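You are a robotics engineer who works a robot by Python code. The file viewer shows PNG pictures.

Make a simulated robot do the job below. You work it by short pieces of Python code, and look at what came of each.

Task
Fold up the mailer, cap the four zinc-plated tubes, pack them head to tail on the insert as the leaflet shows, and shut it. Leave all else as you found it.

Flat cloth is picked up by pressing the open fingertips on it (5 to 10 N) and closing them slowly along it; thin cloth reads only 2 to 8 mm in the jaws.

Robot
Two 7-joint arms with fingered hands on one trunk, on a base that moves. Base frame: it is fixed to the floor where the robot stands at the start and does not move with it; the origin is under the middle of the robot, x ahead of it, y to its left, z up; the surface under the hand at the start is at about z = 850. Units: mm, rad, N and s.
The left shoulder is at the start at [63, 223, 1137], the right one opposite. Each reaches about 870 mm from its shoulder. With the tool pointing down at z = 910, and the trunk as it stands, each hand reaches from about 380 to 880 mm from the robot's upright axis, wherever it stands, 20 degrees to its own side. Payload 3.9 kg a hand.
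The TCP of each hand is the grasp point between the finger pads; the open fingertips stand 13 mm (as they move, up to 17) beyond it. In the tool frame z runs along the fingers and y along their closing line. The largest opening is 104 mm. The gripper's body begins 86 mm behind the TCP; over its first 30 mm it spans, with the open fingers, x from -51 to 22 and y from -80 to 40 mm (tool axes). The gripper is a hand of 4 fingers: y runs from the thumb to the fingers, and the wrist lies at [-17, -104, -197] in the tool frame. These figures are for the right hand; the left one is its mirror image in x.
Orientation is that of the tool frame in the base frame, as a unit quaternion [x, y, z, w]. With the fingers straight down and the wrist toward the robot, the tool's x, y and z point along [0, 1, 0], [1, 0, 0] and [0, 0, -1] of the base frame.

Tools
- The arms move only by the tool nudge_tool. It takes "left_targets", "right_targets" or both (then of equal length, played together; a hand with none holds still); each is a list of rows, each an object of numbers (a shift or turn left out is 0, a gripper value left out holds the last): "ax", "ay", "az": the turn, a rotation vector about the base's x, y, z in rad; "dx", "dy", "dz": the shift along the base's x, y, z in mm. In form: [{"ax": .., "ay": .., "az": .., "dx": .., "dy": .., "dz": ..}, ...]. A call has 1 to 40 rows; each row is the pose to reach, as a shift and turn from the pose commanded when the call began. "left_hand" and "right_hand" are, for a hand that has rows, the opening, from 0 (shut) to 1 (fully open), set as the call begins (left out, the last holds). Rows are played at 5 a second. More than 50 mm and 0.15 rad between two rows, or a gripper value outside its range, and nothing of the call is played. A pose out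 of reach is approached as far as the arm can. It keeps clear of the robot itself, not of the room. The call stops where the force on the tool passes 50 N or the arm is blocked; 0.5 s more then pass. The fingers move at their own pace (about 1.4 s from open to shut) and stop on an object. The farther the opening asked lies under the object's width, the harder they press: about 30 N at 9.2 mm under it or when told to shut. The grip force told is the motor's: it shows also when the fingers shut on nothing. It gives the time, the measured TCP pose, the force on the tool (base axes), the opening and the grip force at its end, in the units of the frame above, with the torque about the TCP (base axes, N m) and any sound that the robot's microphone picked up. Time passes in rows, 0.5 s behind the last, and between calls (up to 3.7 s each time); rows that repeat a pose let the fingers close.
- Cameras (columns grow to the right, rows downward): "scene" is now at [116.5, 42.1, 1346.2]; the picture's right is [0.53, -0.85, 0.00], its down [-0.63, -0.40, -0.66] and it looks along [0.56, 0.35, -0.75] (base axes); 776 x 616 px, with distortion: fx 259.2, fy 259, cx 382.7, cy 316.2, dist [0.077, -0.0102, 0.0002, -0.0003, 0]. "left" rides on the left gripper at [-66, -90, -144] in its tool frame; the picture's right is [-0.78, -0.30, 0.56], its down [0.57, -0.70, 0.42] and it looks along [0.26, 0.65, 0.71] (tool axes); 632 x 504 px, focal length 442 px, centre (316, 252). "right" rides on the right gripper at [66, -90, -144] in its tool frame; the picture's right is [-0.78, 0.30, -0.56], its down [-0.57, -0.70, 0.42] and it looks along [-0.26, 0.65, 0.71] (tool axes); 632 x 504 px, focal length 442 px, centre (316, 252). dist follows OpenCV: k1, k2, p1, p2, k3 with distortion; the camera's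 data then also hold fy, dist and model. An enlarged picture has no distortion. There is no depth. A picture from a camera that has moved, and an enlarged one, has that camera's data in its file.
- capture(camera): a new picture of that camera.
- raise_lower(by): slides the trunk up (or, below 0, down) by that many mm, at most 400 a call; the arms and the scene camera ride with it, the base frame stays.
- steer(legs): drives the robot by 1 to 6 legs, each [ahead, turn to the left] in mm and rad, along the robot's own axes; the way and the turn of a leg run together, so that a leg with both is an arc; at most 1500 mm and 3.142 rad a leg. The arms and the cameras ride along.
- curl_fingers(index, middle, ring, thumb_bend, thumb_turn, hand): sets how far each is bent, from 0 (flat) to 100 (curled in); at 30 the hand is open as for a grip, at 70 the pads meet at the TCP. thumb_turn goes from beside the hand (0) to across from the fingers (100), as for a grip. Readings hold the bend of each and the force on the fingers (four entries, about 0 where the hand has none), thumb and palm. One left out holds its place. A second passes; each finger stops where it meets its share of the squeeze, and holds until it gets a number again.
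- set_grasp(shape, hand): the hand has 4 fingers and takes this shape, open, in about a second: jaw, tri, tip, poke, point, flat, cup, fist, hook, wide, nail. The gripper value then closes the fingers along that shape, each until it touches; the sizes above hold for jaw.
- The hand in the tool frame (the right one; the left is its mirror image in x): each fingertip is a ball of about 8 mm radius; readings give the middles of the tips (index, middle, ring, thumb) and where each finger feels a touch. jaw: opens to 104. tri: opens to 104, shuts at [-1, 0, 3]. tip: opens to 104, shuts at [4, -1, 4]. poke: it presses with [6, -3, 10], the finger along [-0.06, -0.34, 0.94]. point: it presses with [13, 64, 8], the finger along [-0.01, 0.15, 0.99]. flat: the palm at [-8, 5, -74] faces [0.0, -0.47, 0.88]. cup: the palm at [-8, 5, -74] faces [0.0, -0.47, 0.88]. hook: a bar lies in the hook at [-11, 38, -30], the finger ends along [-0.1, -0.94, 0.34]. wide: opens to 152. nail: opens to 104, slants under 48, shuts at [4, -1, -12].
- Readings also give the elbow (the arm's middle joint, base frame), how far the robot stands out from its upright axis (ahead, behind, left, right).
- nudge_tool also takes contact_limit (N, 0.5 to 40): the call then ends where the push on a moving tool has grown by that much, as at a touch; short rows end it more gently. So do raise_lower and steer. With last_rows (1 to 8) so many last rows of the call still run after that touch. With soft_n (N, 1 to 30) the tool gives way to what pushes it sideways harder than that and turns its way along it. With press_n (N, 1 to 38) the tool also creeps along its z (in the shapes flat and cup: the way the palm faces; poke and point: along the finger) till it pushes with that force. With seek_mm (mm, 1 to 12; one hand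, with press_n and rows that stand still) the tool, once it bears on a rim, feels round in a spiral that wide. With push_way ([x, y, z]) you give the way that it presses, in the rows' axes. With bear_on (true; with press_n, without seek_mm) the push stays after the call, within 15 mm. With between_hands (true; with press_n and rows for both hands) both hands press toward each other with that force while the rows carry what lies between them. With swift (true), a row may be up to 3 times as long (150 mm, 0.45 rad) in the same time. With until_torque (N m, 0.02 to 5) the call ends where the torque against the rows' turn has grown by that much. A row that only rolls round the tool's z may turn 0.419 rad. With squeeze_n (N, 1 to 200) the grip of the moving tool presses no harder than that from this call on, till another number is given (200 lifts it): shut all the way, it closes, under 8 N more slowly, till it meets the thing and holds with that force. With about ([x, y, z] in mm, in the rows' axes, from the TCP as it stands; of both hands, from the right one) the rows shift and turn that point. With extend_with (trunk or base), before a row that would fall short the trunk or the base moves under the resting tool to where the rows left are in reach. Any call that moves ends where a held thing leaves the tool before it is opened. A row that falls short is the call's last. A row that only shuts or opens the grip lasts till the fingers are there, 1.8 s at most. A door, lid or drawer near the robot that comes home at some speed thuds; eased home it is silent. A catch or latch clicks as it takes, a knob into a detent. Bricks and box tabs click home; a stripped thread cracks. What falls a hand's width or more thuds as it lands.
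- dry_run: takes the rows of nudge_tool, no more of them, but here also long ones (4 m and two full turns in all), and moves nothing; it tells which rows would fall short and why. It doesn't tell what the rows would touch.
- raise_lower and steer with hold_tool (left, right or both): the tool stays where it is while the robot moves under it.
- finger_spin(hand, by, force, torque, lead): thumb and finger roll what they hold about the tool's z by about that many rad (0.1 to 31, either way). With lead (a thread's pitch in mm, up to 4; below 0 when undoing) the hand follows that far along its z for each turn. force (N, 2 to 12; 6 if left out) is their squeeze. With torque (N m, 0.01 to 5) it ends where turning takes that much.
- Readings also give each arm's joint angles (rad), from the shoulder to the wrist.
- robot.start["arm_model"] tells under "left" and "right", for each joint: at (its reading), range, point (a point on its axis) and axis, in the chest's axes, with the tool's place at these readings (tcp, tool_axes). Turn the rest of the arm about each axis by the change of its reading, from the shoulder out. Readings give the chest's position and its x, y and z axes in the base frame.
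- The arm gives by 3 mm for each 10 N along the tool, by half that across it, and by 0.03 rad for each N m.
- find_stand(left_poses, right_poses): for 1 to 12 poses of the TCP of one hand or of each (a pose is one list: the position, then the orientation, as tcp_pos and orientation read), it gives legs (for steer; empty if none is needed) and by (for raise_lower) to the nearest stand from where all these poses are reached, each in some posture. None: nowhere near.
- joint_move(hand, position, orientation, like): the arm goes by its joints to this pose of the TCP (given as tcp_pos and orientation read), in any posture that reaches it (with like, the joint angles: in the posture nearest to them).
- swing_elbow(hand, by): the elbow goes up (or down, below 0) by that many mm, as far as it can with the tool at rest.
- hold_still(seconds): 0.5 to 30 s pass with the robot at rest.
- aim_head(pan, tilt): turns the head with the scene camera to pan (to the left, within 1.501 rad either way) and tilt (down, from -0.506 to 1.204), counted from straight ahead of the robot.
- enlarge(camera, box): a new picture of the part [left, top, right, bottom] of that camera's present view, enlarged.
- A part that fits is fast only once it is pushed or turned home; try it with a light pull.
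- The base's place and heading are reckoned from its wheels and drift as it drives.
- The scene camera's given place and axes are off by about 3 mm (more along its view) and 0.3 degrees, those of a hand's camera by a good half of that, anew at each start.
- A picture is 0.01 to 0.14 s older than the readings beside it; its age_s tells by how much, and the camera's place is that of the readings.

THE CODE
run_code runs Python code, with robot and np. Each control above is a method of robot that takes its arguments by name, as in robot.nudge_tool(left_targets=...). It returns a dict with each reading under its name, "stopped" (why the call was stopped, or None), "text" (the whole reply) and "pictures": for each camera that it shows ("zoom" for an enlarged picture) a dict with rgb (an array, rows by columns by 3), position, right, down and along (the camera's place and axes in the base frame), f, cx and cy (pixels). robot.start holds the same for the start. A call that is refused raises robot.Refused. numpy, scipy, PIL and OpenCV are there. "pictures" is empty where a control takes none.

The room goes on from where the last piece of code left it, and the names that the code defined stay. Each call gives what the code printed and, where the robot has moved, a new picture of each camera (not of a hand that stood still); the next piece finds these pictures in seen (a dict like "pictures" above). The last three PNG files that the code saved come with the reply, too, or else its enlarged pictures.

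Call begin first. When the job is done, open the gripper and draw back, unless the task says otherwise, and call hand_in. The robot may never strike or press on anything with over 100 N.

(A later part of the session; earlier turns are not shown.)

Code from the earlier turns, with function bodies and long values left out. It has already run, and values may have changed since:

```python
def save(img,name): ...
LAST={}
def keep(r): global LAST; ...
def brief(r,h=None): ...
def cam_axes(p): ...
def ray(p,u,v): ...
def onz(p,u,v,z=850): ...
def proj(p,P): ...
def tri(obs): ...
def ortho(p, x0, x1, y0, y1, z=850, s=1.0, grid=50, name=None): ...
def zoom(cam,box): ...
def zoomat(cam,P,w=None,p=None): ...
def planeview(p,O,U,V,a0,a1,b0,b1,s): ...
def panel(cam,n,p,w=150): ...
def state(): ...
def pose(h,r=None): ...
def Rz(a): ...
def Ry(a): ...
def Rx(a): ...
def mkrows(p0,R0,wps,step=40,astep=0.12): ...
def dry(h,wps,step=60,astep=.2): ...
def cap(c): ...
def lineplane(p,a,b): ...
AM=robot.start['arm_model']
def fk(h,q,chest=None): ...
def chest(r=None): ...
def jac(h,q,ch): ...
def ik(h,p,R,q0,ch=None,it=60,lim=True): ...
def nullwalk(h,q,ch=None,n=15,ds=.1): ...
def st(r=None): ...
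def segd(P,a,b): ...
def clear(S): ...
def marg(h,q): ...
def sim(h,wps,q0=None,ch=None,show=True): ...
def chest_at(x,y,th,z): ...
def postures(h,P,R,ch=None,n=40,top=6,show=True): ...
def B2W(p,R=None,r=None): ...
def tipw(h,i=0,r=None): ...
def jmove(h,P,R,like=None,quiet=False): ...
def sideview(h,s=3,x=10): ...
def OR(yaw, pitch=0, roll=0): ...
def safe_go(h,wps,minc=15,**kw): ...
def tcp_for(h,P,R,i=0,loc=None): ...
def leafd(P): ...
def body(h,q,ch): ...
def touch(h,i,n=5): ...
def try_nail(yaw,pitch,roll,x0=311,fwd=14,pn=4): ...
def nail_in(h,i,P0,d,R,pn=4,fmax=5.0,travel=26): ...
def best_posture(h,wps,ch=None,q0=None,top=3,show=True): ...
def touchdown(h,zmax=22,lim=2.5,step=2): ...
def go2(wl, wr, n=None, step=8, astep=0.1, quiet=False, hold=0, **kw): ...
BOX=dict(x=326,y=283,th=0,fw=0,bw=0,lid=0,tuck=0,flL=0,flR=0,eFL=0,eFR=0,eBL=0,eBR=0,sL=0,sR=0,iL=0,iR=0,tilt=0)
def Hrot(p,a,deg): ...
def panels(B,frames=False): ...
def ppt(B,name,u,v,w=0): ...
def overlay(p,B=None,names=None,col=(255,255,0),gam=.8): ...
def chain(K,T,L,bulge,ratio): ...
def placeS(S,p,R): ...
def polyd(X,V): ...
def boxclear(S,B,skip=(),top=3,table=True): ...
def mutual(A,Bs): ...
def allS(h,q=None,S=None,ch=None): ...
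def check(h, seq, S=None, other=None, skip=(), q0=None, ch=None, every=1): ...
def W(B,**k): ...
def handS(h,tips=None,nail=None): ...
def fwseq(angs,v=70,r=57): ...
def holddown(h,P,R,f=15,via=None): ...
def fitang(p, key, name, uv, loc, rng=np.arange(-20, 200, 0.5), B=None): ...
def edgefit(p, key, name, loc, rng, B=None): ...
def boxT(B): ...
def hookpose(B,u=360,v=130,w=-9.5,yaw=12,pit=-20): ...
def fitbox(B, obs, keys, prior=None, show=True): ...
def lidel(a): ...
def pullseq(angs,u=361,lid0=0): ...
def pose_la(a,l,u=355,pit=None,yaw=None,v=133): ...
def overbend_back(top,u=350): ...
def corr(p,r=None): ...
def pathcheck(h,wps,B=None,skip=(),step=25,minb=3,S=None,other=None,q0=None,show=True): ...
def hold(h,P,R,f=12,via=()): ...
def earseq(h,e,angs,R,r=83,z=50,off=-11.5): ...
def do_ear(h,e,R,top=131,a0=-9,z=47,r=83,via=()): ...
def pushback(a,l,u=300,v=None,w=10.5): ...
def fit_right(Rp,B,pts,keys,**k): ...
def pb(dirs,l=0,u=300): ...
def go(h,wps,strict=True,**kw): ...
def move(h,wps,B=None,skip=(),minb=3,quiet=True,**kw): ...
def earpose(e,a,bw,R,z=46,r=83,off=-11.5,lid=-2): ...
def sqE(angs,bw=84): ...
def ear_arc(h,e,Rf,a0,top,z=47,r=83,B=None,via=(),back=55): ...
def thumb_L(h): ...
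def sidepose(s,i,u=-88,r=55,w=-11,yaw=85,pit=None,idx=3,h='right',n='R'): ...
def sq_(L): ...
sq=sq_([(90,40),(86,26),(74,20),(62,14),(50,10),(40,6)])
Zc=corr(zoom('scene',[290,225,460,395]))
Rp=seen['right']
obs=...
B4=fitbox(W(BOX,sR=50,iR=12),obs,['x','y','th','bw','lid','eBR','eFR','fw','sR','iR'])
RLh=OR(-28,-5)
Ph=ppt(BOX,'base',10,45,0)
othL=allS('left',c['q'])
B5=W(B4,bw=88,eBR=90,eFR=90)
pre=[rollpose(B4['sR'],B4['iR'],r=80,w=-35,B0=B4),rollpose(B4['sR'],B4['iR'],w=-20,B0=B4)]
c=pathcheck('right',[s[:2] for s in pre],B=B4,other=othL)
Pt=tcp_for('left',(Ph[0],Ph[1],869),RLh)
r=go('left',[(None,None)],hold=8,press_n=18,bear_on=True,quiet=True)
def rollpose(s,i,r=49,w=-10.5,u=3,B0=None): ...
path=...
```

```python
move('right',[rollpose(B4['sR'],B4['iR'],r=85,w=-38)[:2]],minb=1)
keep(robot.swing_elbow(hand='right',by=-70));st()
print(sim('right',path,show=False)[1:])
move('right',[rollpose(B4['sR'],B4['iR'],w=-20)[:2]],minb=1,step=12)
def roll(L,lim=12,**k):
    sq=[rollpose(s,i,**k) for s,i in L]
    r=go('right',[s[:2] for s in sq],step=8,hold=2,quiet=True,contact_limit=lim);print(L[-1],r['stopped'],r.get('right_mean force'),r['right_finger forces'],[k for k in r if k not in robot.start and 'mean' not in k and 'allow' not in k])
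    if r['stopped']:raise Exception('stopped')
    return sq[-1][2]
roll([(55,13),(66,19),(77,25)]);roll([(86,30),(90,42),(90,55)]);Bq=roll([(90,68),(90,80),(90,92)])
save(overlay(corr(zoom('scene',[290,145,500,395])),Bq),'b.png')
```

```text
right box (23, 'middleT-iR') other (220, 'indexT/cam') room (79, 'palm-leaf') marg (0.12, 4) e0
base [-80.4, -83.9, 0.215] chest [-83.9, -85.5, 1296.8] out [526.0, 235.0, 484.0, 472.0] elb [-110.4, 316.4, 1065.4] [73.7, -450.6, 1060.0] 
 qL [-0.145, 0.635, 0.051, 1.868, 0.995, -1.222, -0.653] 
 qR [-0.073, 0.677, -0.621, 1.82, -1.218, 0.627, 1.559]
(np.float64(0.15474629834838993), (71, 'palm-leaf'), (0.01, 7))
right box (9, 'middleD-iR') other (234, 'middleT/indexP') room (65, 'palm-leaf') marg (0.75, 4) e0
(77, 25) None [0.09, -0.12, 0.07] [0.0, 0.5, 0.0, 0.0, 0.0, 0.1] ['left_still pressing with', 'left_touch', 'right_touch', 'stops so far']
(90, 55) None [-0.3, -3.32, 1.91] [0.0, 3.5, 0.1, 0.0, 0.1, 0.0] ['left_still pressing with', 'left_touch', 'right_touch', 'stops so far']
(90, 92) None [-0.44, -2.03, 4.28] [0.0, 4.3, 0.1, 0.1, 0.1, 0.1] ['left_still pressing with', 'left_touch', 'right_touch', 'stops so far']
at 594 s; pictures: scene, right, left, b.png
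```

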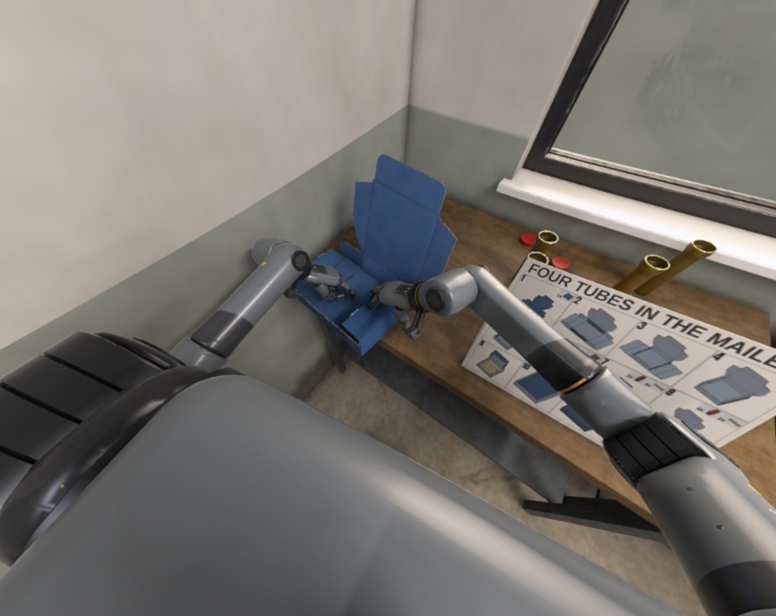

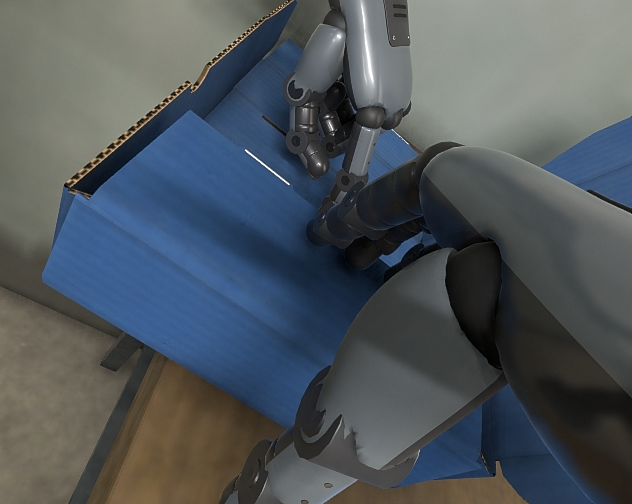

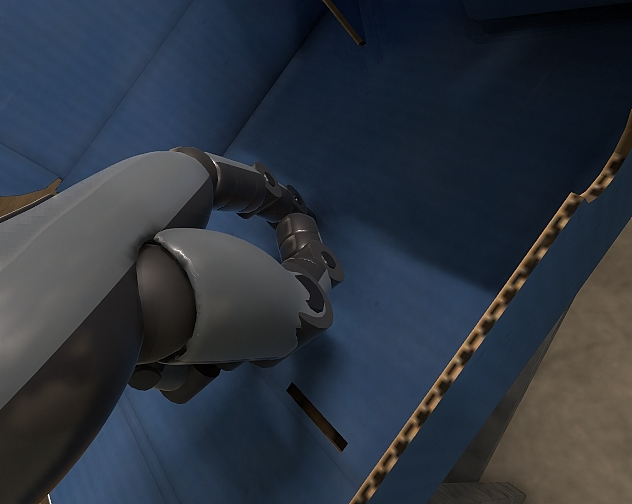

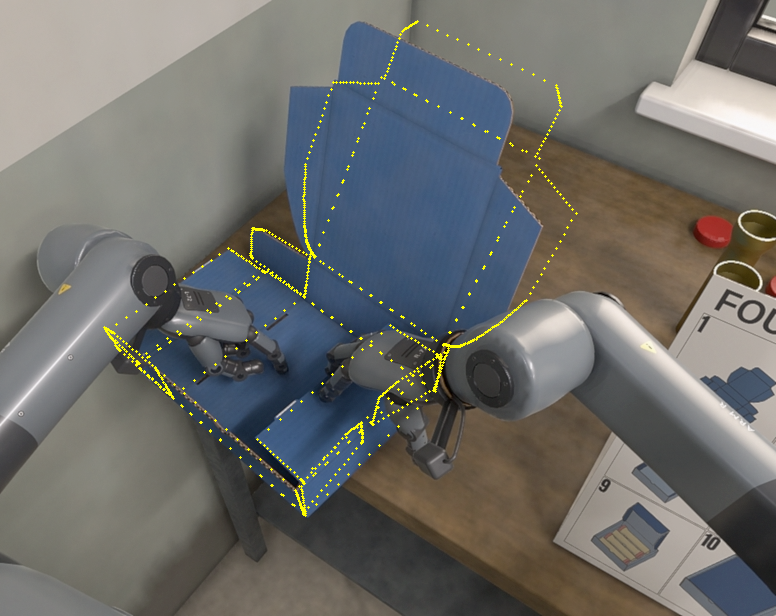

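```python
import inspect
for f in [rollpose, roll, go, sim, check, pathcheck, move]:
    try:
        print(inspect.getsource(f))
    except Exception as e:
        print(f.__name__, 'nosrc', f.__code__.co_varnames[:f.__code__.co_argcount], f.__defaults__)
print(BOX)
st()
for c in ['scene','left','right']:
    p=cap(c)
    save(p['rgb'] if isinstance(p,dict) else p, c+'.png') if False else None
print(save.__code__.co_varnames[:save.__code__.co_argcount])
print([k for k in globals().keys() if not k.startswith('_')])
```

```text
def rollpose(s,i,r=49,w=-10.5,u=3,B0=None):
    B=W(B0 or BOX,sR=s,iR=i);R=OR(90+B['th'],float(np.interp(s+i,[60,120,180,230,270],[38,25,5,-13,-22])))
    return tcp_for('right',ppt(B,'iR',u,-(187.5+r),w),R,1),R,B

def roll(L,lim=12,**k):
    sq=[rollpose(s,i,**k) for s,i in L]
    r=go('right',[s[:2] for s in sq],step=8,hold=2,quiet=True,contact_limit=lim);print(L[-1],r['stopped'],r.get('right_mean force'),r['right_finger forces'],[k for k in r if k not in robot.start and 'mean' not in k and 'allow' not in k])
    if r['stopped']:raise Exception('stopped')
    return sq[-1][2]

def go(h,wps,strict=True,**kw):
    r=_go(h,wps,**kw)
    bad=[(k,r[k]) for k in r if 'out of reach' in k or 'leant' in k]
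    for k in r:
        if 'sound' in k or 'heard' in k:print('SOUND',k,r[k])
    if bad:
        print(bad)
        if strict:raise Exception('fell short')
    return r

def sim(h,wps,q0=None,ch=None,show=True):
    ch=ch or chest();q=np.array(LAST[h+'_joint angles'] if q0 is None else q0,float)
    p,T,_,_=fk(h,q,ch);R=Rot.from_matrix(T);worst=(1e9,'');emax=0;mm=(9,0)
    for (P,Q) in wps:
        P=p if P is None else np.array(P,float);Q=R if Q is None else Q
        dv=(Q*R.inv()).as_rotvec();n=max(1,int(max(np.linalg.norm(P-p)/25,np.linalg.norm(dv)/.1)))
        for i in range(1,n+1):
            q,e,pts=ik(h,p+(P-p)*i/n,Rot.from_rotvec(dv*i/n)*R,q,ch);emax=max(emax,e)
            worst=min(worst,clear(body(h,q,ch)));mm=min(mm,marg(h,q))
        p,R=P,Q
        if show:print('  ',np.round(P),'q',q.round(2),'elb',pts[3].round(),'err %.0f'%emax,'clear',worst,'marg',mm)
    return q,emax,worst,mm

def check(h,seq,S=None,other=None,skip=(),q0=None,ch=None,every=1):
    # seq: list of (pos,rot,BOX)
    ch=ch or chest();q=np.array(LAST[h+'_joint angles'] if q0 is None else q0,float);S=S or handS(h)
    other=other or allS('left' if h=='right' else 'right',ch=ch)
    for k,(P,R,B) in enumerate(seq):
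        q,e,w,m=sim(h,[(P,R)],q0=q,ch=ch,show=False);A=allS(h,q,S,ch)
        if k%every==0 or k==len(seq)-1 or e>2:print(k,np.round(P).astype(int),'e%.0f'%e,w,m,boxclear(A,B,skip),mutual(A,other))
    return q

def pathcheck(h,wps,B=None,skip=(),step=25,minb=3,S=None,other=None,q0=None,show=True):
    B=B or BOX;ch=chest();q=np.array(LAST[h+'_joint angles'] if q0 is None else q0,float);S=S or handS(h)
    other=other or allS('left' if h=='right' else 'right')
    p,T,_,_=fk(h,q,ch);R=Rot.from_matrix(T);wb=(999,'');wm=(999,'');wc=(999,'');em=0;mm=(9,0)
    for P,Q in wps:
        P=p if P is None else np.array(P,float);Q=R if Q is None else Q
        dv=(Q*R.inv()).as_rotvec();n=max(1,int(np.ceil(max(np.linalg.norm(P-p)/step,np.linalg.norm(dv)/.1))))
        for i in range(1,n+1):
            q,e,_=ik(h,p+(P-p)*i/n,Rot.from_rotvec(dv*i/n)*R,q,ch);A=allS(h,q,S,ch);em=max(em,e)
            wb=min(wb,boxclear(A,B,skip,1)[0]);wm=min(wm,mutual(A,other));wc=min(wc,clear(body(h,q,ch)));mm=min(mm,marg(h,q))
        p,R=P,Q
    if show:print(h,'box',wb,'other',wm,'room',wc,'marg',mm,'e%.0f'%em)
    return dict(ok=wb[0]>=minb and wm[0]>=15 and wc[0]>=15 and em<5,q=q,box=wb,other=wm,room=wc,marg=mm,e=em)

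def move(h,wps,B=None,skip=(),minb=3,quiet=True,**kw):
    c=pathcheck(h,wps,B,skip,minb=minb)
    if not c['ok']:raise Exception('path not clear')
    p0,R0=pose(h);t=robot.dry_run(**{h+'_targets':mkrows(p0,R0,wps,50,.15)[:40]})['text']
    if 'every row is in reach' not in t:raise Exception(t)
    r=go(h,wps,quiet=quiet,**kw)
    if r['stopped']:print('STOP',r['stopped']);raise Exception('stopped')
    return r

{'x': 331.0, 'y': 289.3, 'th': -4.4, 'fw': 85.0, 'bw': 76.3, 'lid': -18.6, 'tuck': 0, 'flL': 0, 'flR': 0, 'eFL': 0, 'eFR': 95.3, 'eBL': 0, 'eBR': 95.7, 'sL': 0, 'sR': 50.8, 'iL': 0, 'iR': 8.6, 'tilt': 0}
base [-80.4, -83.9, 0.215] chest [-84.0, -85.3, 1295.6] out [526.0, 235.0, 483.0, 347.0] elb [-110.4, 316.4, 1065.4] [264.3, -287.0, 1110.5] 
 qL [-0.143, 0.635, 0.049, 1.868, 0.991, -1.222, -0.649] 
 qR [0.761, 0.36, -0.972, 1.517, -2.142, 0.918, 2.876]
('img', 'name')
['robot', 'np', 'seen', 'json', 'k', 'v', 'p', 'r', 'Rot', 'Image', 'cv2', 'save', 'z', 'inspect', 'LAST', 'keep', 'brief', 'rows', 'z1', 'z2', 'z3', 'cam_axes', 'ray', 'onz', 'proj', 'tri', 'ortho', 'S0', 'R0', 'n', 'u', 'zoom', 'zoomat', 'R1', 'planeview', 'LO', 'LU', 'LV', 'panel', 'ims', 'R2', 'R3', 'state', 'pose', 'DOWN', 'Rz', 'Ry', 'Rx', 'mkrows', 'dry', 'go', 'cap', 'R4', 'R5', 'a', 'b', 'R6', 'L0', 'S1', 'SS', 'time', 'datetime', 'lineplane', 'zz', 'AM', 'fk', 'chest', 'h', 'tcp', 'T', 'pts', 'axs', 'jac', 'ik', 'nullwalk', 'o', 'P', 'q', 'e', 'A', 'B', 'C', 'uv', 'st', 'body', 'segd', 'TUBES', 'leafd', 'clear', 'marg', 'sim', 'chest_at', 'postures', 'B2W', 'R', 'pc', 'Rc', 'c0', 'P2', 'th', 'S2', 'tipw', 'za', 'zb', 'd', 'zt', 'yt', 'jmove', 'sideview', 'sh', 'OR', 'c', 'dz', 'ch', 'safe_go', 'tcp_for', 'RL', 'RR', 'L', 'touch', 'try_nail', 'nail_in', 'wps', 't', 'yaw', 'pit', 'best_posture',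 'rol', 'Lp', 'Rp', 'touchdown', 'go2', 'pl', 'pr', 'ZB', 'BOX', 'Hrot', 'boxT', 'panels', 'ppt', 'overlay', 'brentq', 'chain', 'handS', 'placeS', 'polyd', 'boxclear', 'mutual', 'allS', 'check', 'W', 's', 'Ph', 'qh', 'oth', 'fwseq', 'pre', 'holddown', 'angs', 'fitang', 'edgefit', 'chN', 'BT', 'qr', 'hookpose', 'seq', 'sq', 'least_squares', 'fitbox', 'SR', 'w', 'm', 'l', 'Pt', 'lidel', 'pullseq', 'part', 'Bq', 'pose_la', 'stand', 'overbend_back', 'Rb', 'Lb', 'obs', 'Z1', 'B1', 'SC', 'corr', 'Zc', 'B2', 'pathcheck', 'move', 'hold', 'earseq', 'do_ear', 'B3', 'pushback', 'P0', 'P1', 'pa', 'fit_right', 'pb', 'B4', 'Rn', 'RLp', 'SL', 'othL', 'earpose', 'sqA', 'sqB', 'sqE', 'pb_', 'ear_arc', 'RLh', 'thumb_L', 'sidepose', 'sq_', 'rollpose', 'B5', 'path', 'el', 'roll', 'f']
at 598 s; pictures: none, as the robot has not moved
```

```python
print([j['range'] for j in AM['right']['joints']] if 'joints' in AM['right'] else AM['right'])
BOX.update(sR=90,iR=92,bw=86)
ps={c:cap(c) for c in ['scene','left','right']}
for c in ps: save(ps[c]['rgb'],c+'.png')
sq=[rollpose(90,i) for i in range(105,181,15)]
p0,R0=pose('right')
print(robot.dry_run(right_targets=mkrows(p0,R0,[s[:2] for s in sq],50,.15))['text'])
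sim('right',[s[:2] for s in sq])
```

```text
{'at': [1.73364, 0.56636, -1.19799, 1.45508, -1.96873, 1.50796, -1.89508], 'range': [[-1.15192, 2.96706], [-0.40143, 2.56563], [-2.56563, 2.56563], [0.03491, 2.51327], [-2.86234, 2.86234], [-2.00713, 2.00713], [-3.00197, 3.00197]], 'point': [[69.8, -153.7, 0.1], [90.1, -216.2, 22.8], [172.7, -234.0, 42.6], [370.8, -246.5, 92.0], [430.2, -152.7, 113.8], [451.1, 86.1, 111.5], [484.2, 86.2, 67.5]], 'axis': [[0.0, -0.9554, 0.2953], [0.1622, -0.2914, -0.9427], [0.952, -0.2053, 0.2273], [-0.2457, -0.0689, 0.9669], [0.2916, 0.946, 0.1415], [-0.757, 0.3186, -0.5705], [0.6019, 0.0003, -0.7986]], 'slides': [False, False, False, False, False, False, False], 'tcp': [555.6, 103.0, -85.1], 'tool_axes': [[-0.0001, 1.0, 0.0002], [1.0, 0.0001, 0.0001], [0.0001, 0.0002, -1.0]]}
every row is in reach
right fingertips at the last pose, as now bent (base frame): [[303.0, 191.0, 871.0], [326.0, 191.0, 869.0], [350.0, 191.0, 872.0], [307.0, 83.0, 918.0]]
   [314. 172. 926.] q [ 0.81  0.32 -0.99  1.46 -2.16  1.    2.92] elb [ 270. -272. 1117.] err 0 clear (134, 'palm-table') marg (0.09, 7)
   [314. 171. 918.] q [ 0.86  0.28 -1.01  1.4  -2.17  1.07  2.94] elb [ 275. -254. 1125.] err 0 clear (127, 'palm-table') marg (0.06, 7)
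   [314. 167. 911.] q [ 0.9   0.24 -1.03  1.34 -2.17  1.14  2.95] elb [ 278. -239. 1132.] err 0 clear (120, 'palm-table') marg (0.05, 7)
   [313. 160. 905.] q [ 0.93  0.22 -1.05  1.3  -2.17  1.2   2.96] elb [ 280. -230. 1136.] err 0 clear (113, 'palm-table') marg (0.04, 7)
   [312. 150. 900.] q [ 0.94  0.21 -1.07  1.28 -2.17  1.24  2.96] elb [ 281. -227. 1139.] err 0 clear (107, 'palm-table') marg (0.04, 7)
   [312. 140. 898.] q [ 0.95  0.21 -1.08  1.27 -2.17  1.29  2.97] elb [ 283. -225. 1142.] err 0 clear (104, 'palm-table') marg (0.03, 7)
at 603 s; pictures: scene, left, scene.png, left.png, right.png
```

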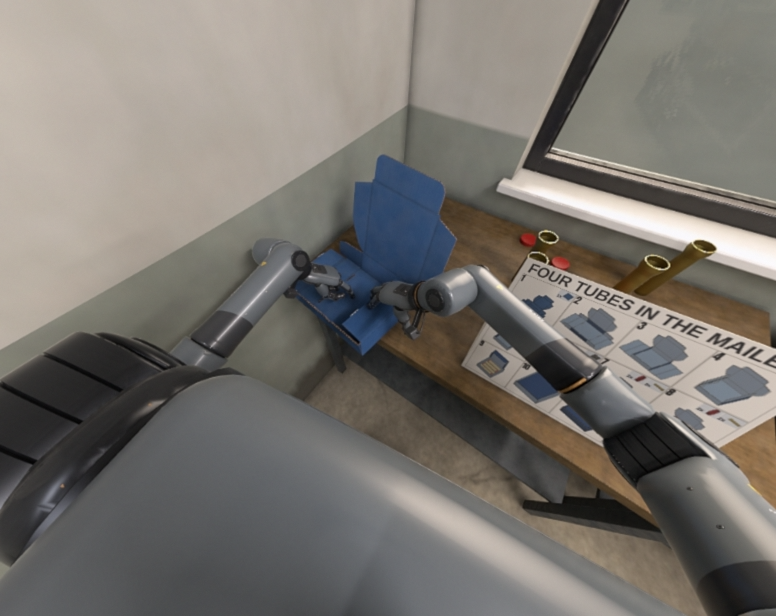

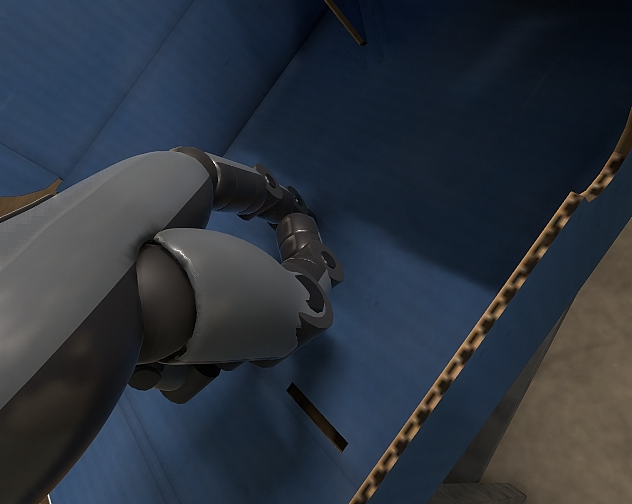

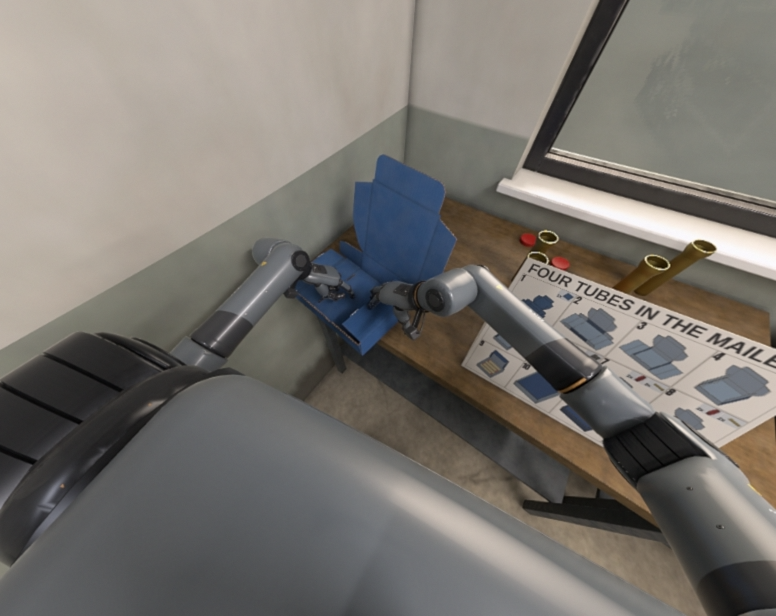

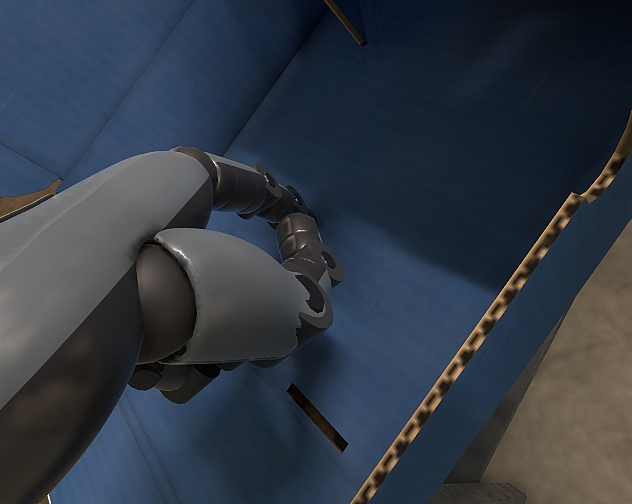

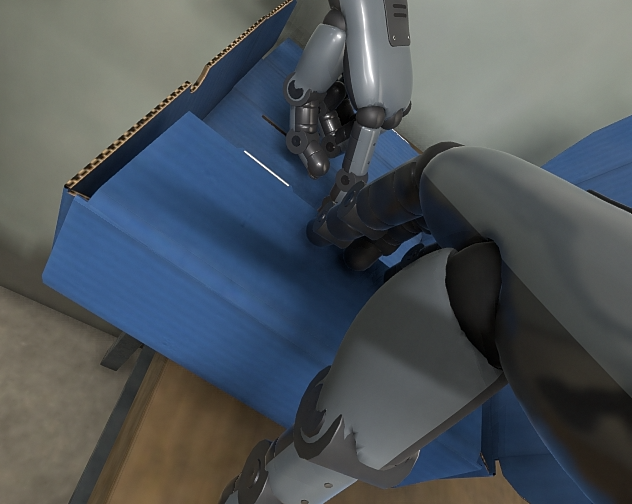

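```python
B5=roll([(90,105),(90,120),(90,135)])
print(LAST['text'])
```

```text
(90, 135) stopped in row 3 (right hand): the force on the tool changed by as much as was asked; the commanded pose now lies on the row's line, as far along as the tool got None [0.0, 2.8, 0.1, 0.1, 0.0, 0.0] ['left_still pressing with', 'left_touch', 'right_touch', 'stops so far', 'stopped in row 3 (right hand)']
Traceback (most recent call last):
  File "code112", line 1, in <module>
    B5=roll([(90,105),(90,120),(90,135)])
  File "code109", line 9, in roll
    if r['stopped']:raise Exception('stopped')
                    ^^^^^^^^^^^^^^^^^^^^^^^^^^
Exception: stopped
at 606 s; pictures: scene, right, left
```

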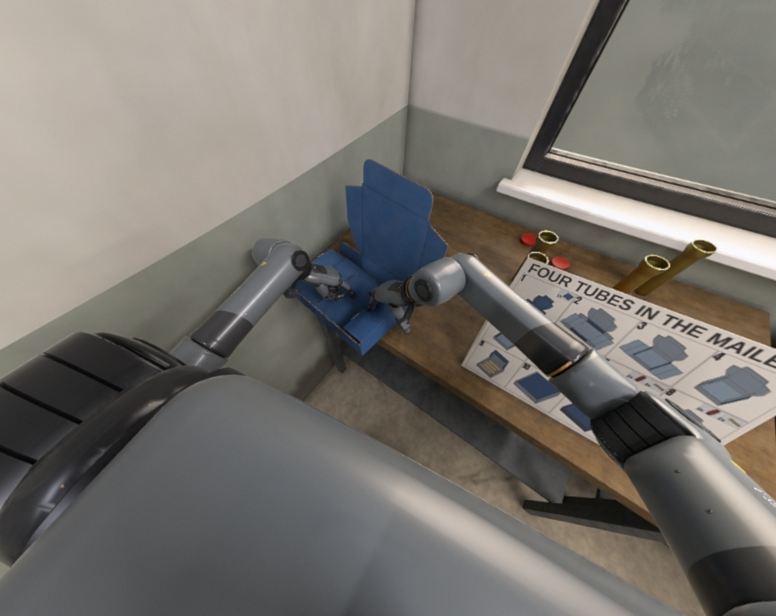

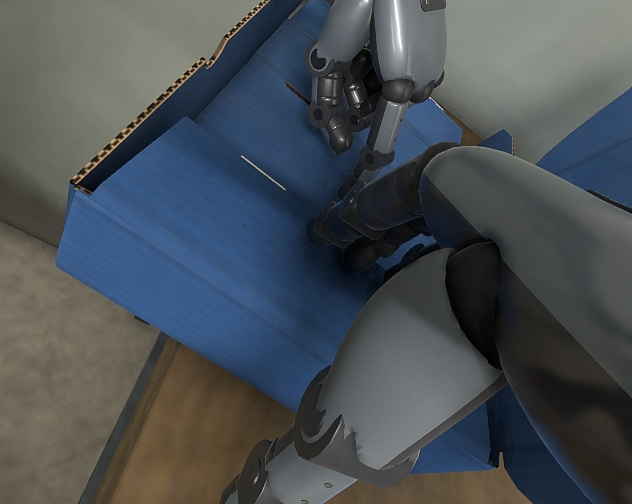

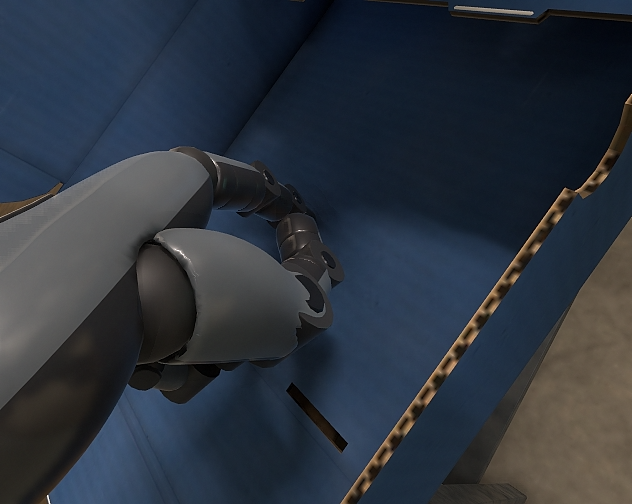

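```python
print(LAST['text'])
print(tipw('right',1), [ (i,ppt(W(BOX,sR=90,iR=i),'iR',3,-(187.5+49),-10.5).round(1)) for i in (92,100,105,110,120)])
ps={c:cap(c) for c in ['scene','left','right']}
def bright(im,g=0.55):
    return (255*(im/255.)**g).astype(np.uint8)
save(bright(ps['left']['rgb']),'l.png')
z=zoom('scene',[290,230,450,360]);save(bright(z['rgb'],.7),'z.png')
z2=zoom('right',[30,60,330,300]);save(bright(z2['rgb'],.7),'z2.png')
```

```text
time_s: 606.0
left_tcp_pos: [295.0, 372.4, 861.5]
left_orientation: [0.857, 0.514, -0.014, -0.023]
left_ft_force: [-3.4, 1.9, 17.2]
left_still pressing with: 18
left_torque: [-0.82, -0.86, -0.07]
left_opening: 96.0
left_grasp_force: 0.0
left_shape: point
left_bend: [30.0, 100.0, 100.0, 100.0, 87.0]
left_finger forces: [17.8, 0.0, 0.0, 0.0, 0.0, 0.0]
left_fingertips: [[-13.6, 62.8, -0.6], [10.9, -6.1, -55.8], [30.0, -9.7, -60.5], [-19.4, 29.9, -27.3]]
left_touch: [[-17.2, 68.4, 4.7], -, -, -]
left_joint angles: [-0.143, 0.635, 0.051, 1.868, 0.995, -1.222, -0.653]
left_elbow: [-110.4, 316.4, 1065.4]
right_tcp_pos: [314.1, 172.8, 927.3]
right_orientation: [0.04, 0.999, -0.021, 0.0]
right_ft_force: [0.0, -0.4, 2.8]
right_torque: [0.18, -0.04, -0.02]
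right_opening: 95.6
right_grasp_force: 0.0
right_shape: jaw
right_bend: [31.0, 30.0, 30.0, 36.0, 98.0]
right_finger forces: [0.0, 2.8, 0.1, 0.1, 0.0, 0.0]
right_fingertips: [[11.9, 58.8, 2.6], [-11.3, 58.7, 4.1], [-34.8, 59.9, -0.6], [0.3, -60.1, 1.2]]
right_touch: [-, [-10.2, 62.7, 13.5], -, -]
right_joint angles: [0.834, 0.3, -0.995, 1.442, -2.168, 1.033, 2.932]
right_elbow: [276.2, -260.4, 1119.3]
right joints allow a turn about the tool's z of: [0.349, -1.571]
trunk travel left (down, up): [-749.0, 191.0]
robot x, y, heading: [-80.4, -83.9, 0.215]
stands out: [531.0, 235.0, 483.0, 324.0]
chest position: [-83.9, -85.3, 1295.5]
chest axes: [[0.9765, 0.2154, 0.0024], [-0.2154, 0.9765, 0.0009], [-0.0022, -0.0014, 1.0]]
head pan, tilt: [0.452, 1.0]
stops so far: 2
stopped in row 3 (right hand): the force on the tool changed by as much as was asked; the commanded pose now lies on the row's line, as far along as the tool got
[330.04806078 230.18531802 920.75976809] [(92, array([329.5, 230.4, 933. ])), (100, array([329.6, 231.4, 925.7])), (105, array([329.6, 231.5, 921.1])), (110, array([329.5, 231.3, 916.5])), (120, array([329.4, 229.6, 907.6]))]
at 612 s; pictures: l.png, z.png, z2.png
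```

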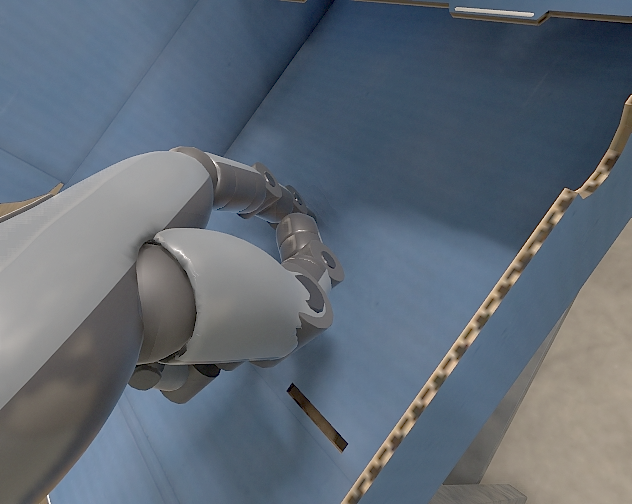

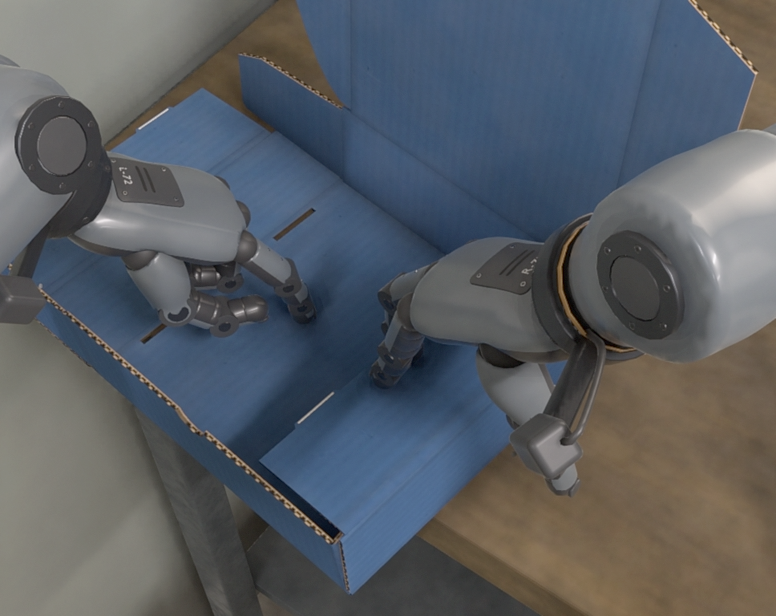

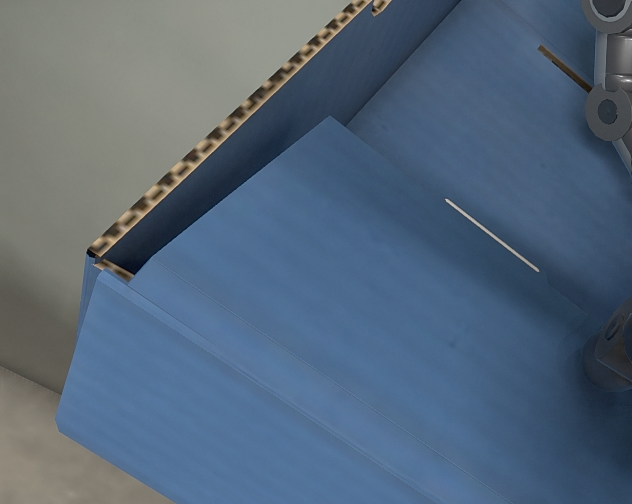

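```python
def roll2(L,lim=12,step=4,**k):
    sq=[rollpose(s,i,**k) for s,i in L]
    r=go('right',[s[:2] for s in sq],step=step,hold=2,quiet=True,contact_limit=lim)
    print(L[-1],r['stopped'],r['right_ft_force'],r['right_finger forces'],tipw('right',1).round(1),[ (k,r[k]) for k in r if k not in robot.start and 'mean' not in k and 'allow' not in k and 'touch' not in k and 'stops so' not in k])
    return r
for i in (112,119,126):
    r=roll2([(90,i)])
    if r['stopped']:break
z=zoom('scene',[290,230,450,360]);save(bright(z['rgb'],.7),'z.png')
save(bright(cap('left')['rgb']),'l.png')
```

```text
(90, 112) None [0.6, 0.2, 3.6] [0.0, 2.5, 0.0, 0.1, 0.0, 0.0] [330.1 231.7 914.3] [('left_still pressing with', 18)]
(90, 119) None [0.0, 0.9, 1.9] [0.6, 1.5, 0.1, 0.1, 0.1, 0.0] [329.7 232.  907.3] [('left_still pressing with', 18)]
(90, 126) None [0.9, 1.0, 1.7] [0.0, 2.0, 0.0, 0.1, 0.0, 0.0] [329.7 227.9 903.2] [('left_still pressing with', 18)]
at 620 s; pictures: scene, right, left, z.png, l.png
```

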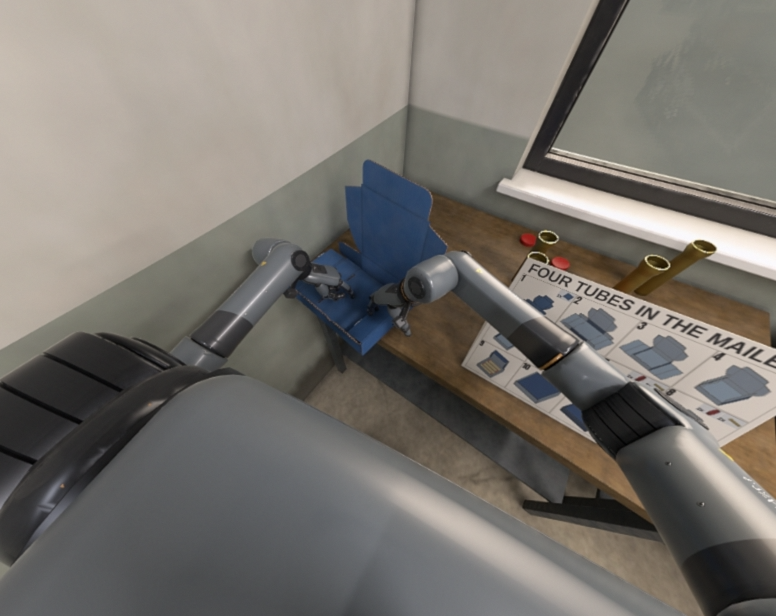

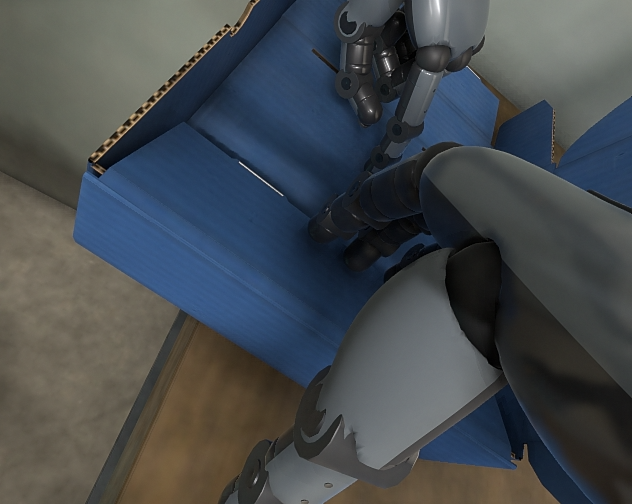

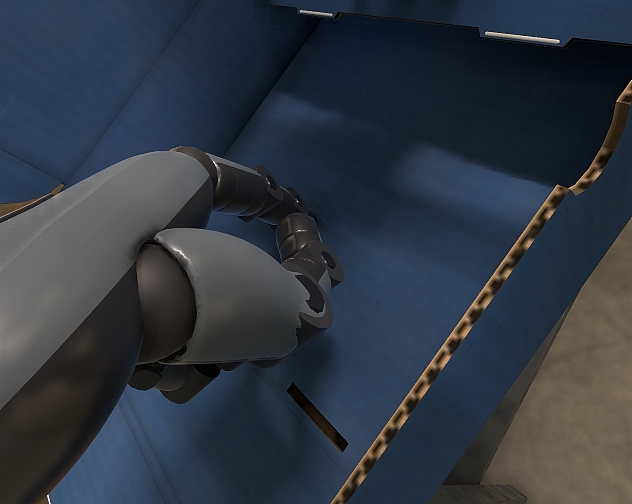

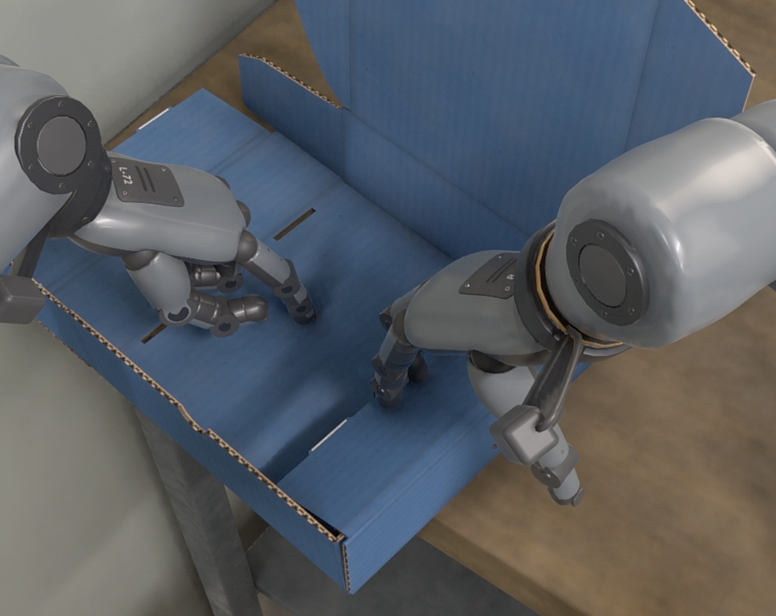

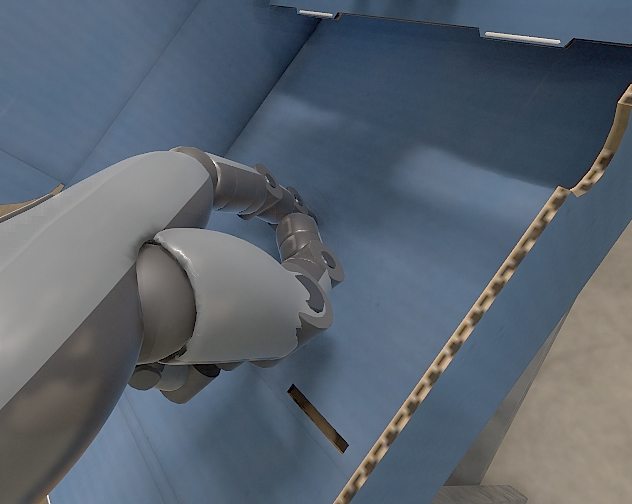

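```python
for i in (138,150,160):
    r=roll2([(90,i)],step=5)
    if r['stopped']:break
z=zoom('scene',[290,230,450,360]);save(bright(z['rgb'],.7),'z.png')
save(bright(cap('left')['rgb']),'l.png')
```

```text
(90, 138) None [0.7, 1.0, 3.4] [0.5, 2.8, 0.0, 0.0, 0.0, 0.0] [328.9 224.1 894.1] [('left_still pressing with', 18)]
(90, 150) None [0.0, 5.0, 1.1] [4.6, 0.0, 0.0, 0.1, 0.0, 0.0] [328.  217.6 883.4] [('left_still pressing with', 18)]
(90, 160) None [-0.5, 5.9, 2.0] [5.8, 0.1, 0.0, 0.1, 0.1, 0.0] [327.7 209.4 879.6] [('left_still pressing with', 18)]
at 629 s; pictures: scene, right, z.png, l.png
```

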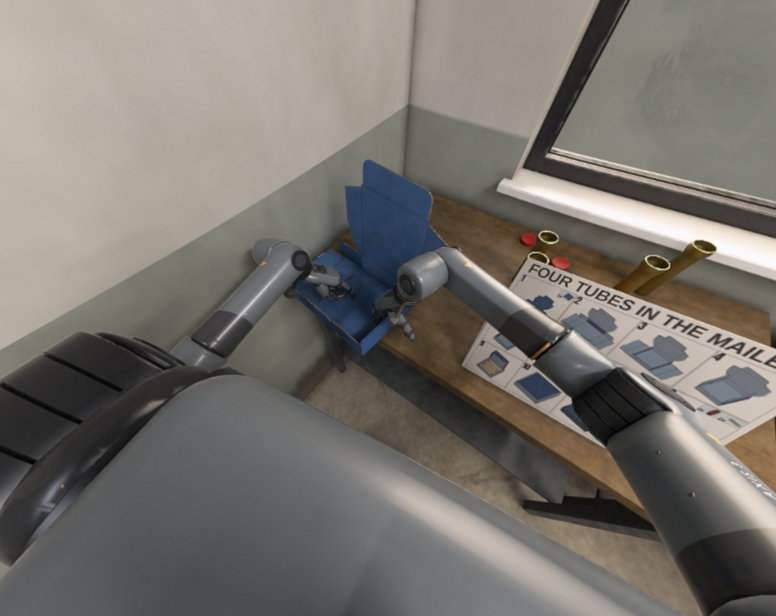

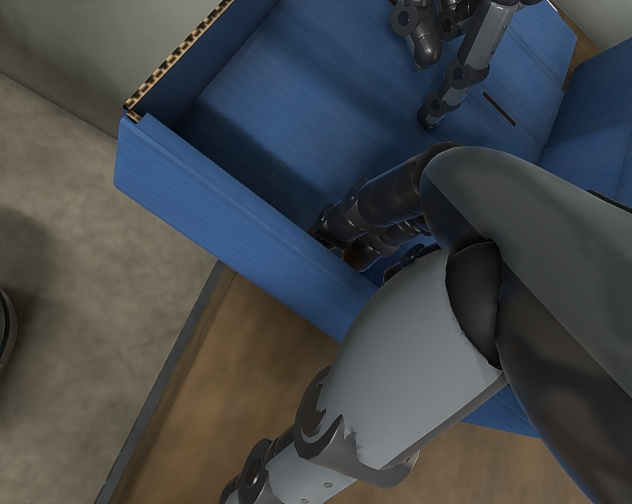

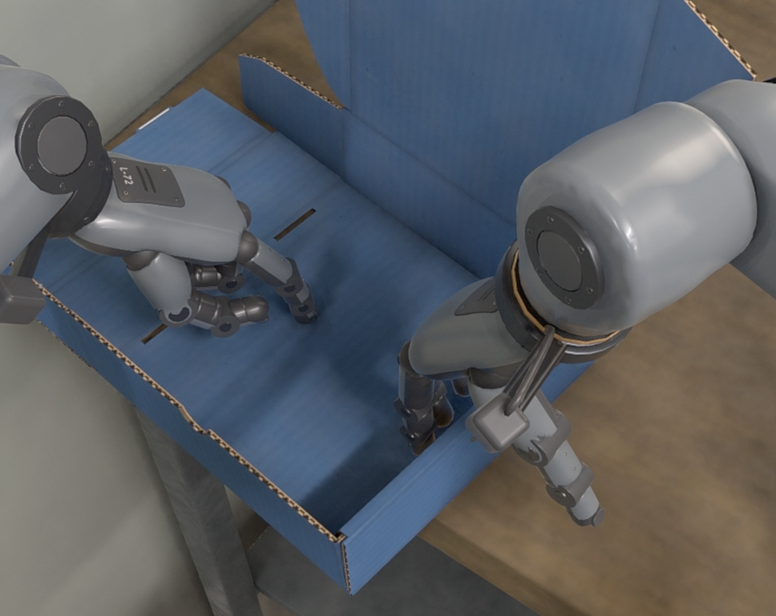

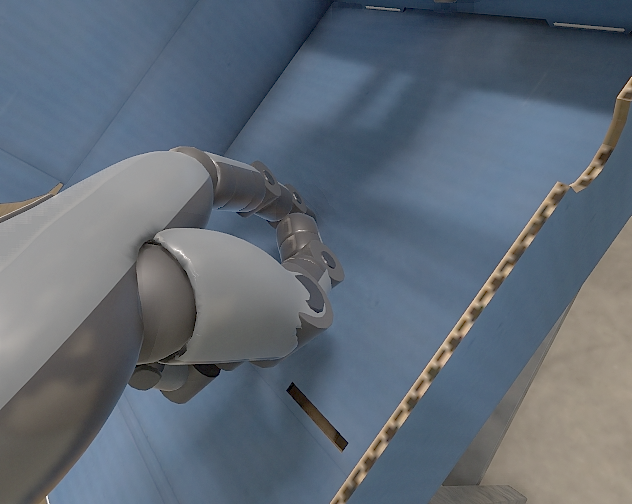

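```python
for i in (168,175,180):
    r=roll2([(90,i)],step=3,lim=8)
    if r['stopped']:break
z=zoom('scene',[290,230,450,360]);save(bright(z['rgb'],.7),'z.png')
save(bright(zoom('left',[330,0,632,120])['rgb']),'l.png')
```

```text
(90, 168) None [0.9, 9.5, 5.9] [10.5, 0.0, 0.1, 0.0, 0.0, 0.0] [327.5 206.2 877.5] [('left_still pressing with', 18)]
(90, 175) None [3.0, 13.2, 11.9] [14.3, 1.8, 0.0, 0.1, 0.1, 0.1] [327.  202.1 878. ] [('left_still pressing with', 18)]
(90, 180) stopped in row 5 (right hand): the force on the tool changed by as much as was asked; the commanded pose now lies on the row's line, as far along as the tool got [-0.9, 9.8, 1.9] [7.2, 2.2, 0.0, 0.0, 0.1, 0.0] [327.2 197.4 879.2] [('left_still pressing with', 18), ('stopped in row 5 (right hand)', "the force on the tool changed by as much as was asked; the commanded pose now lies on the row's line, as far along as the tool got")]
at 639 s; pictures: scene, right, left, z.png, l.png
```

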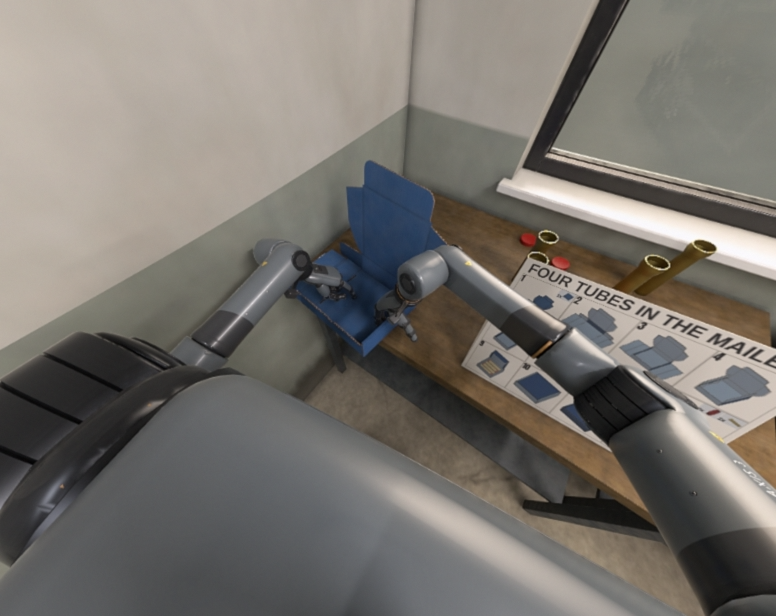

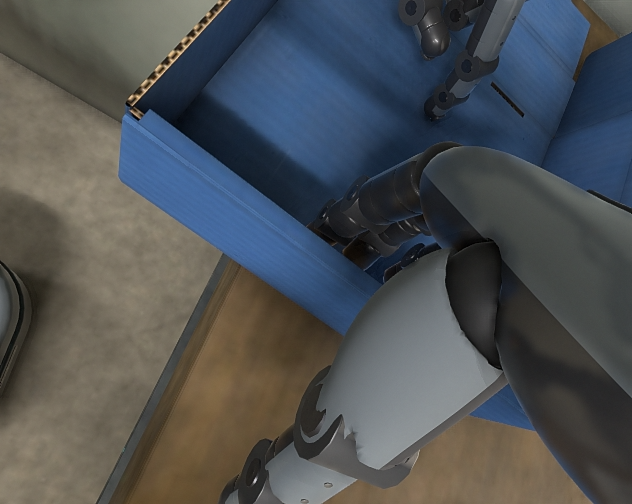

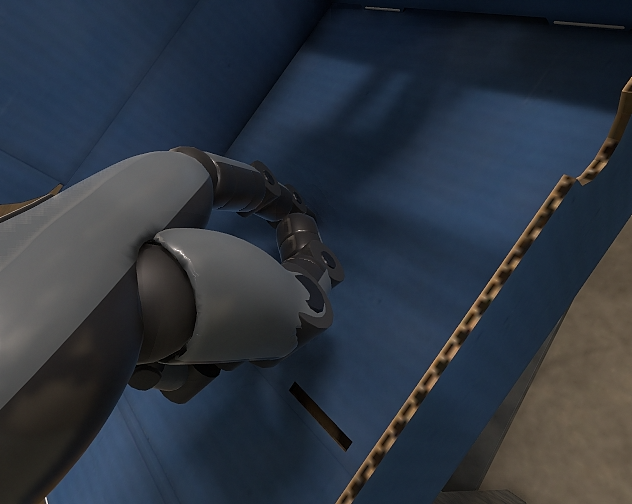

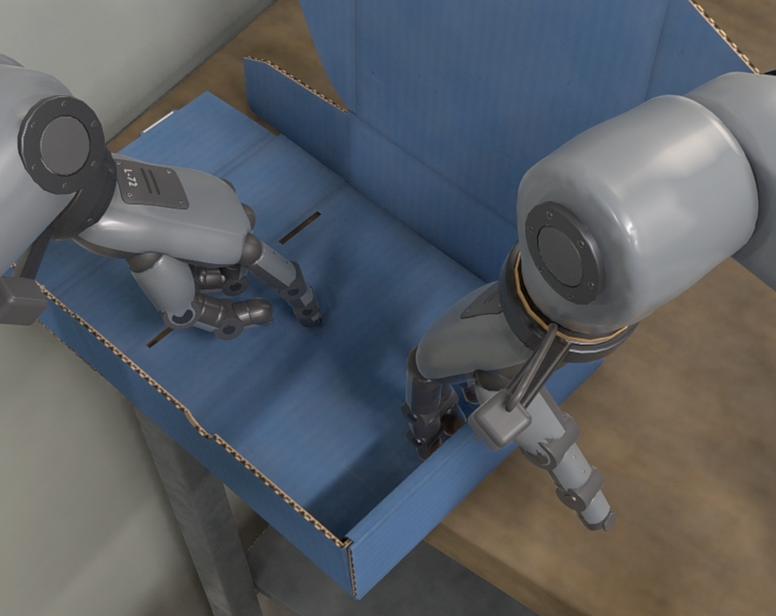

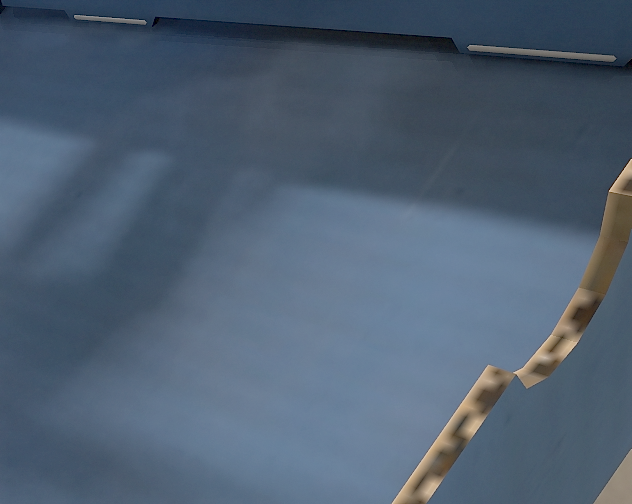

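```python
BOX.update(y=285.3,sR=90,iR=165,bw=90,fw=90)
Rp_=OR(90+BOX['th'],-4)
Pp=ppt(BOX,'base',12,-104,0);Pp[2]=880
print(Pp,pose('right')[0])
c=pathcheck('right',[(Pp,Rp_)],B=W(BOX,iR=150),skip=[('index','iR'),('middle','iR'),('ring','iR')])
r=go('right',[(Pp,Rp_)],step=6,astep=.04,hold=1,quiet=True);print(r['stopped'],r['right_ft_force'],r['right_finger forces'],[tipw('right',i).round() for i in range(4)])
z=zoom('scene',[290,230,450,360]);save(bright(z['rgb'],.7),'z.png')
save(bright(cap('left')['rgb']),'l.png')
```

```text
[334.9858541  180.68588543 880.        ] [311.8 146.7 902.9]
right box (11, 'middleT-base') other (71, 'middleD/indexD') room (89, 'palm-table') marg (0.07, 7) e0
None [0.4, 1.6, 0.0] [1.2, 0.0, 0.0, 0.0, 0.1, 0.0] [array([328., 226., 866.]), array([351., 235., 867.]), array([375., 234., 872.]), array([331., 117., 881.])]
at 646 s; pictures: scene, right, left, z.png, l.png
```

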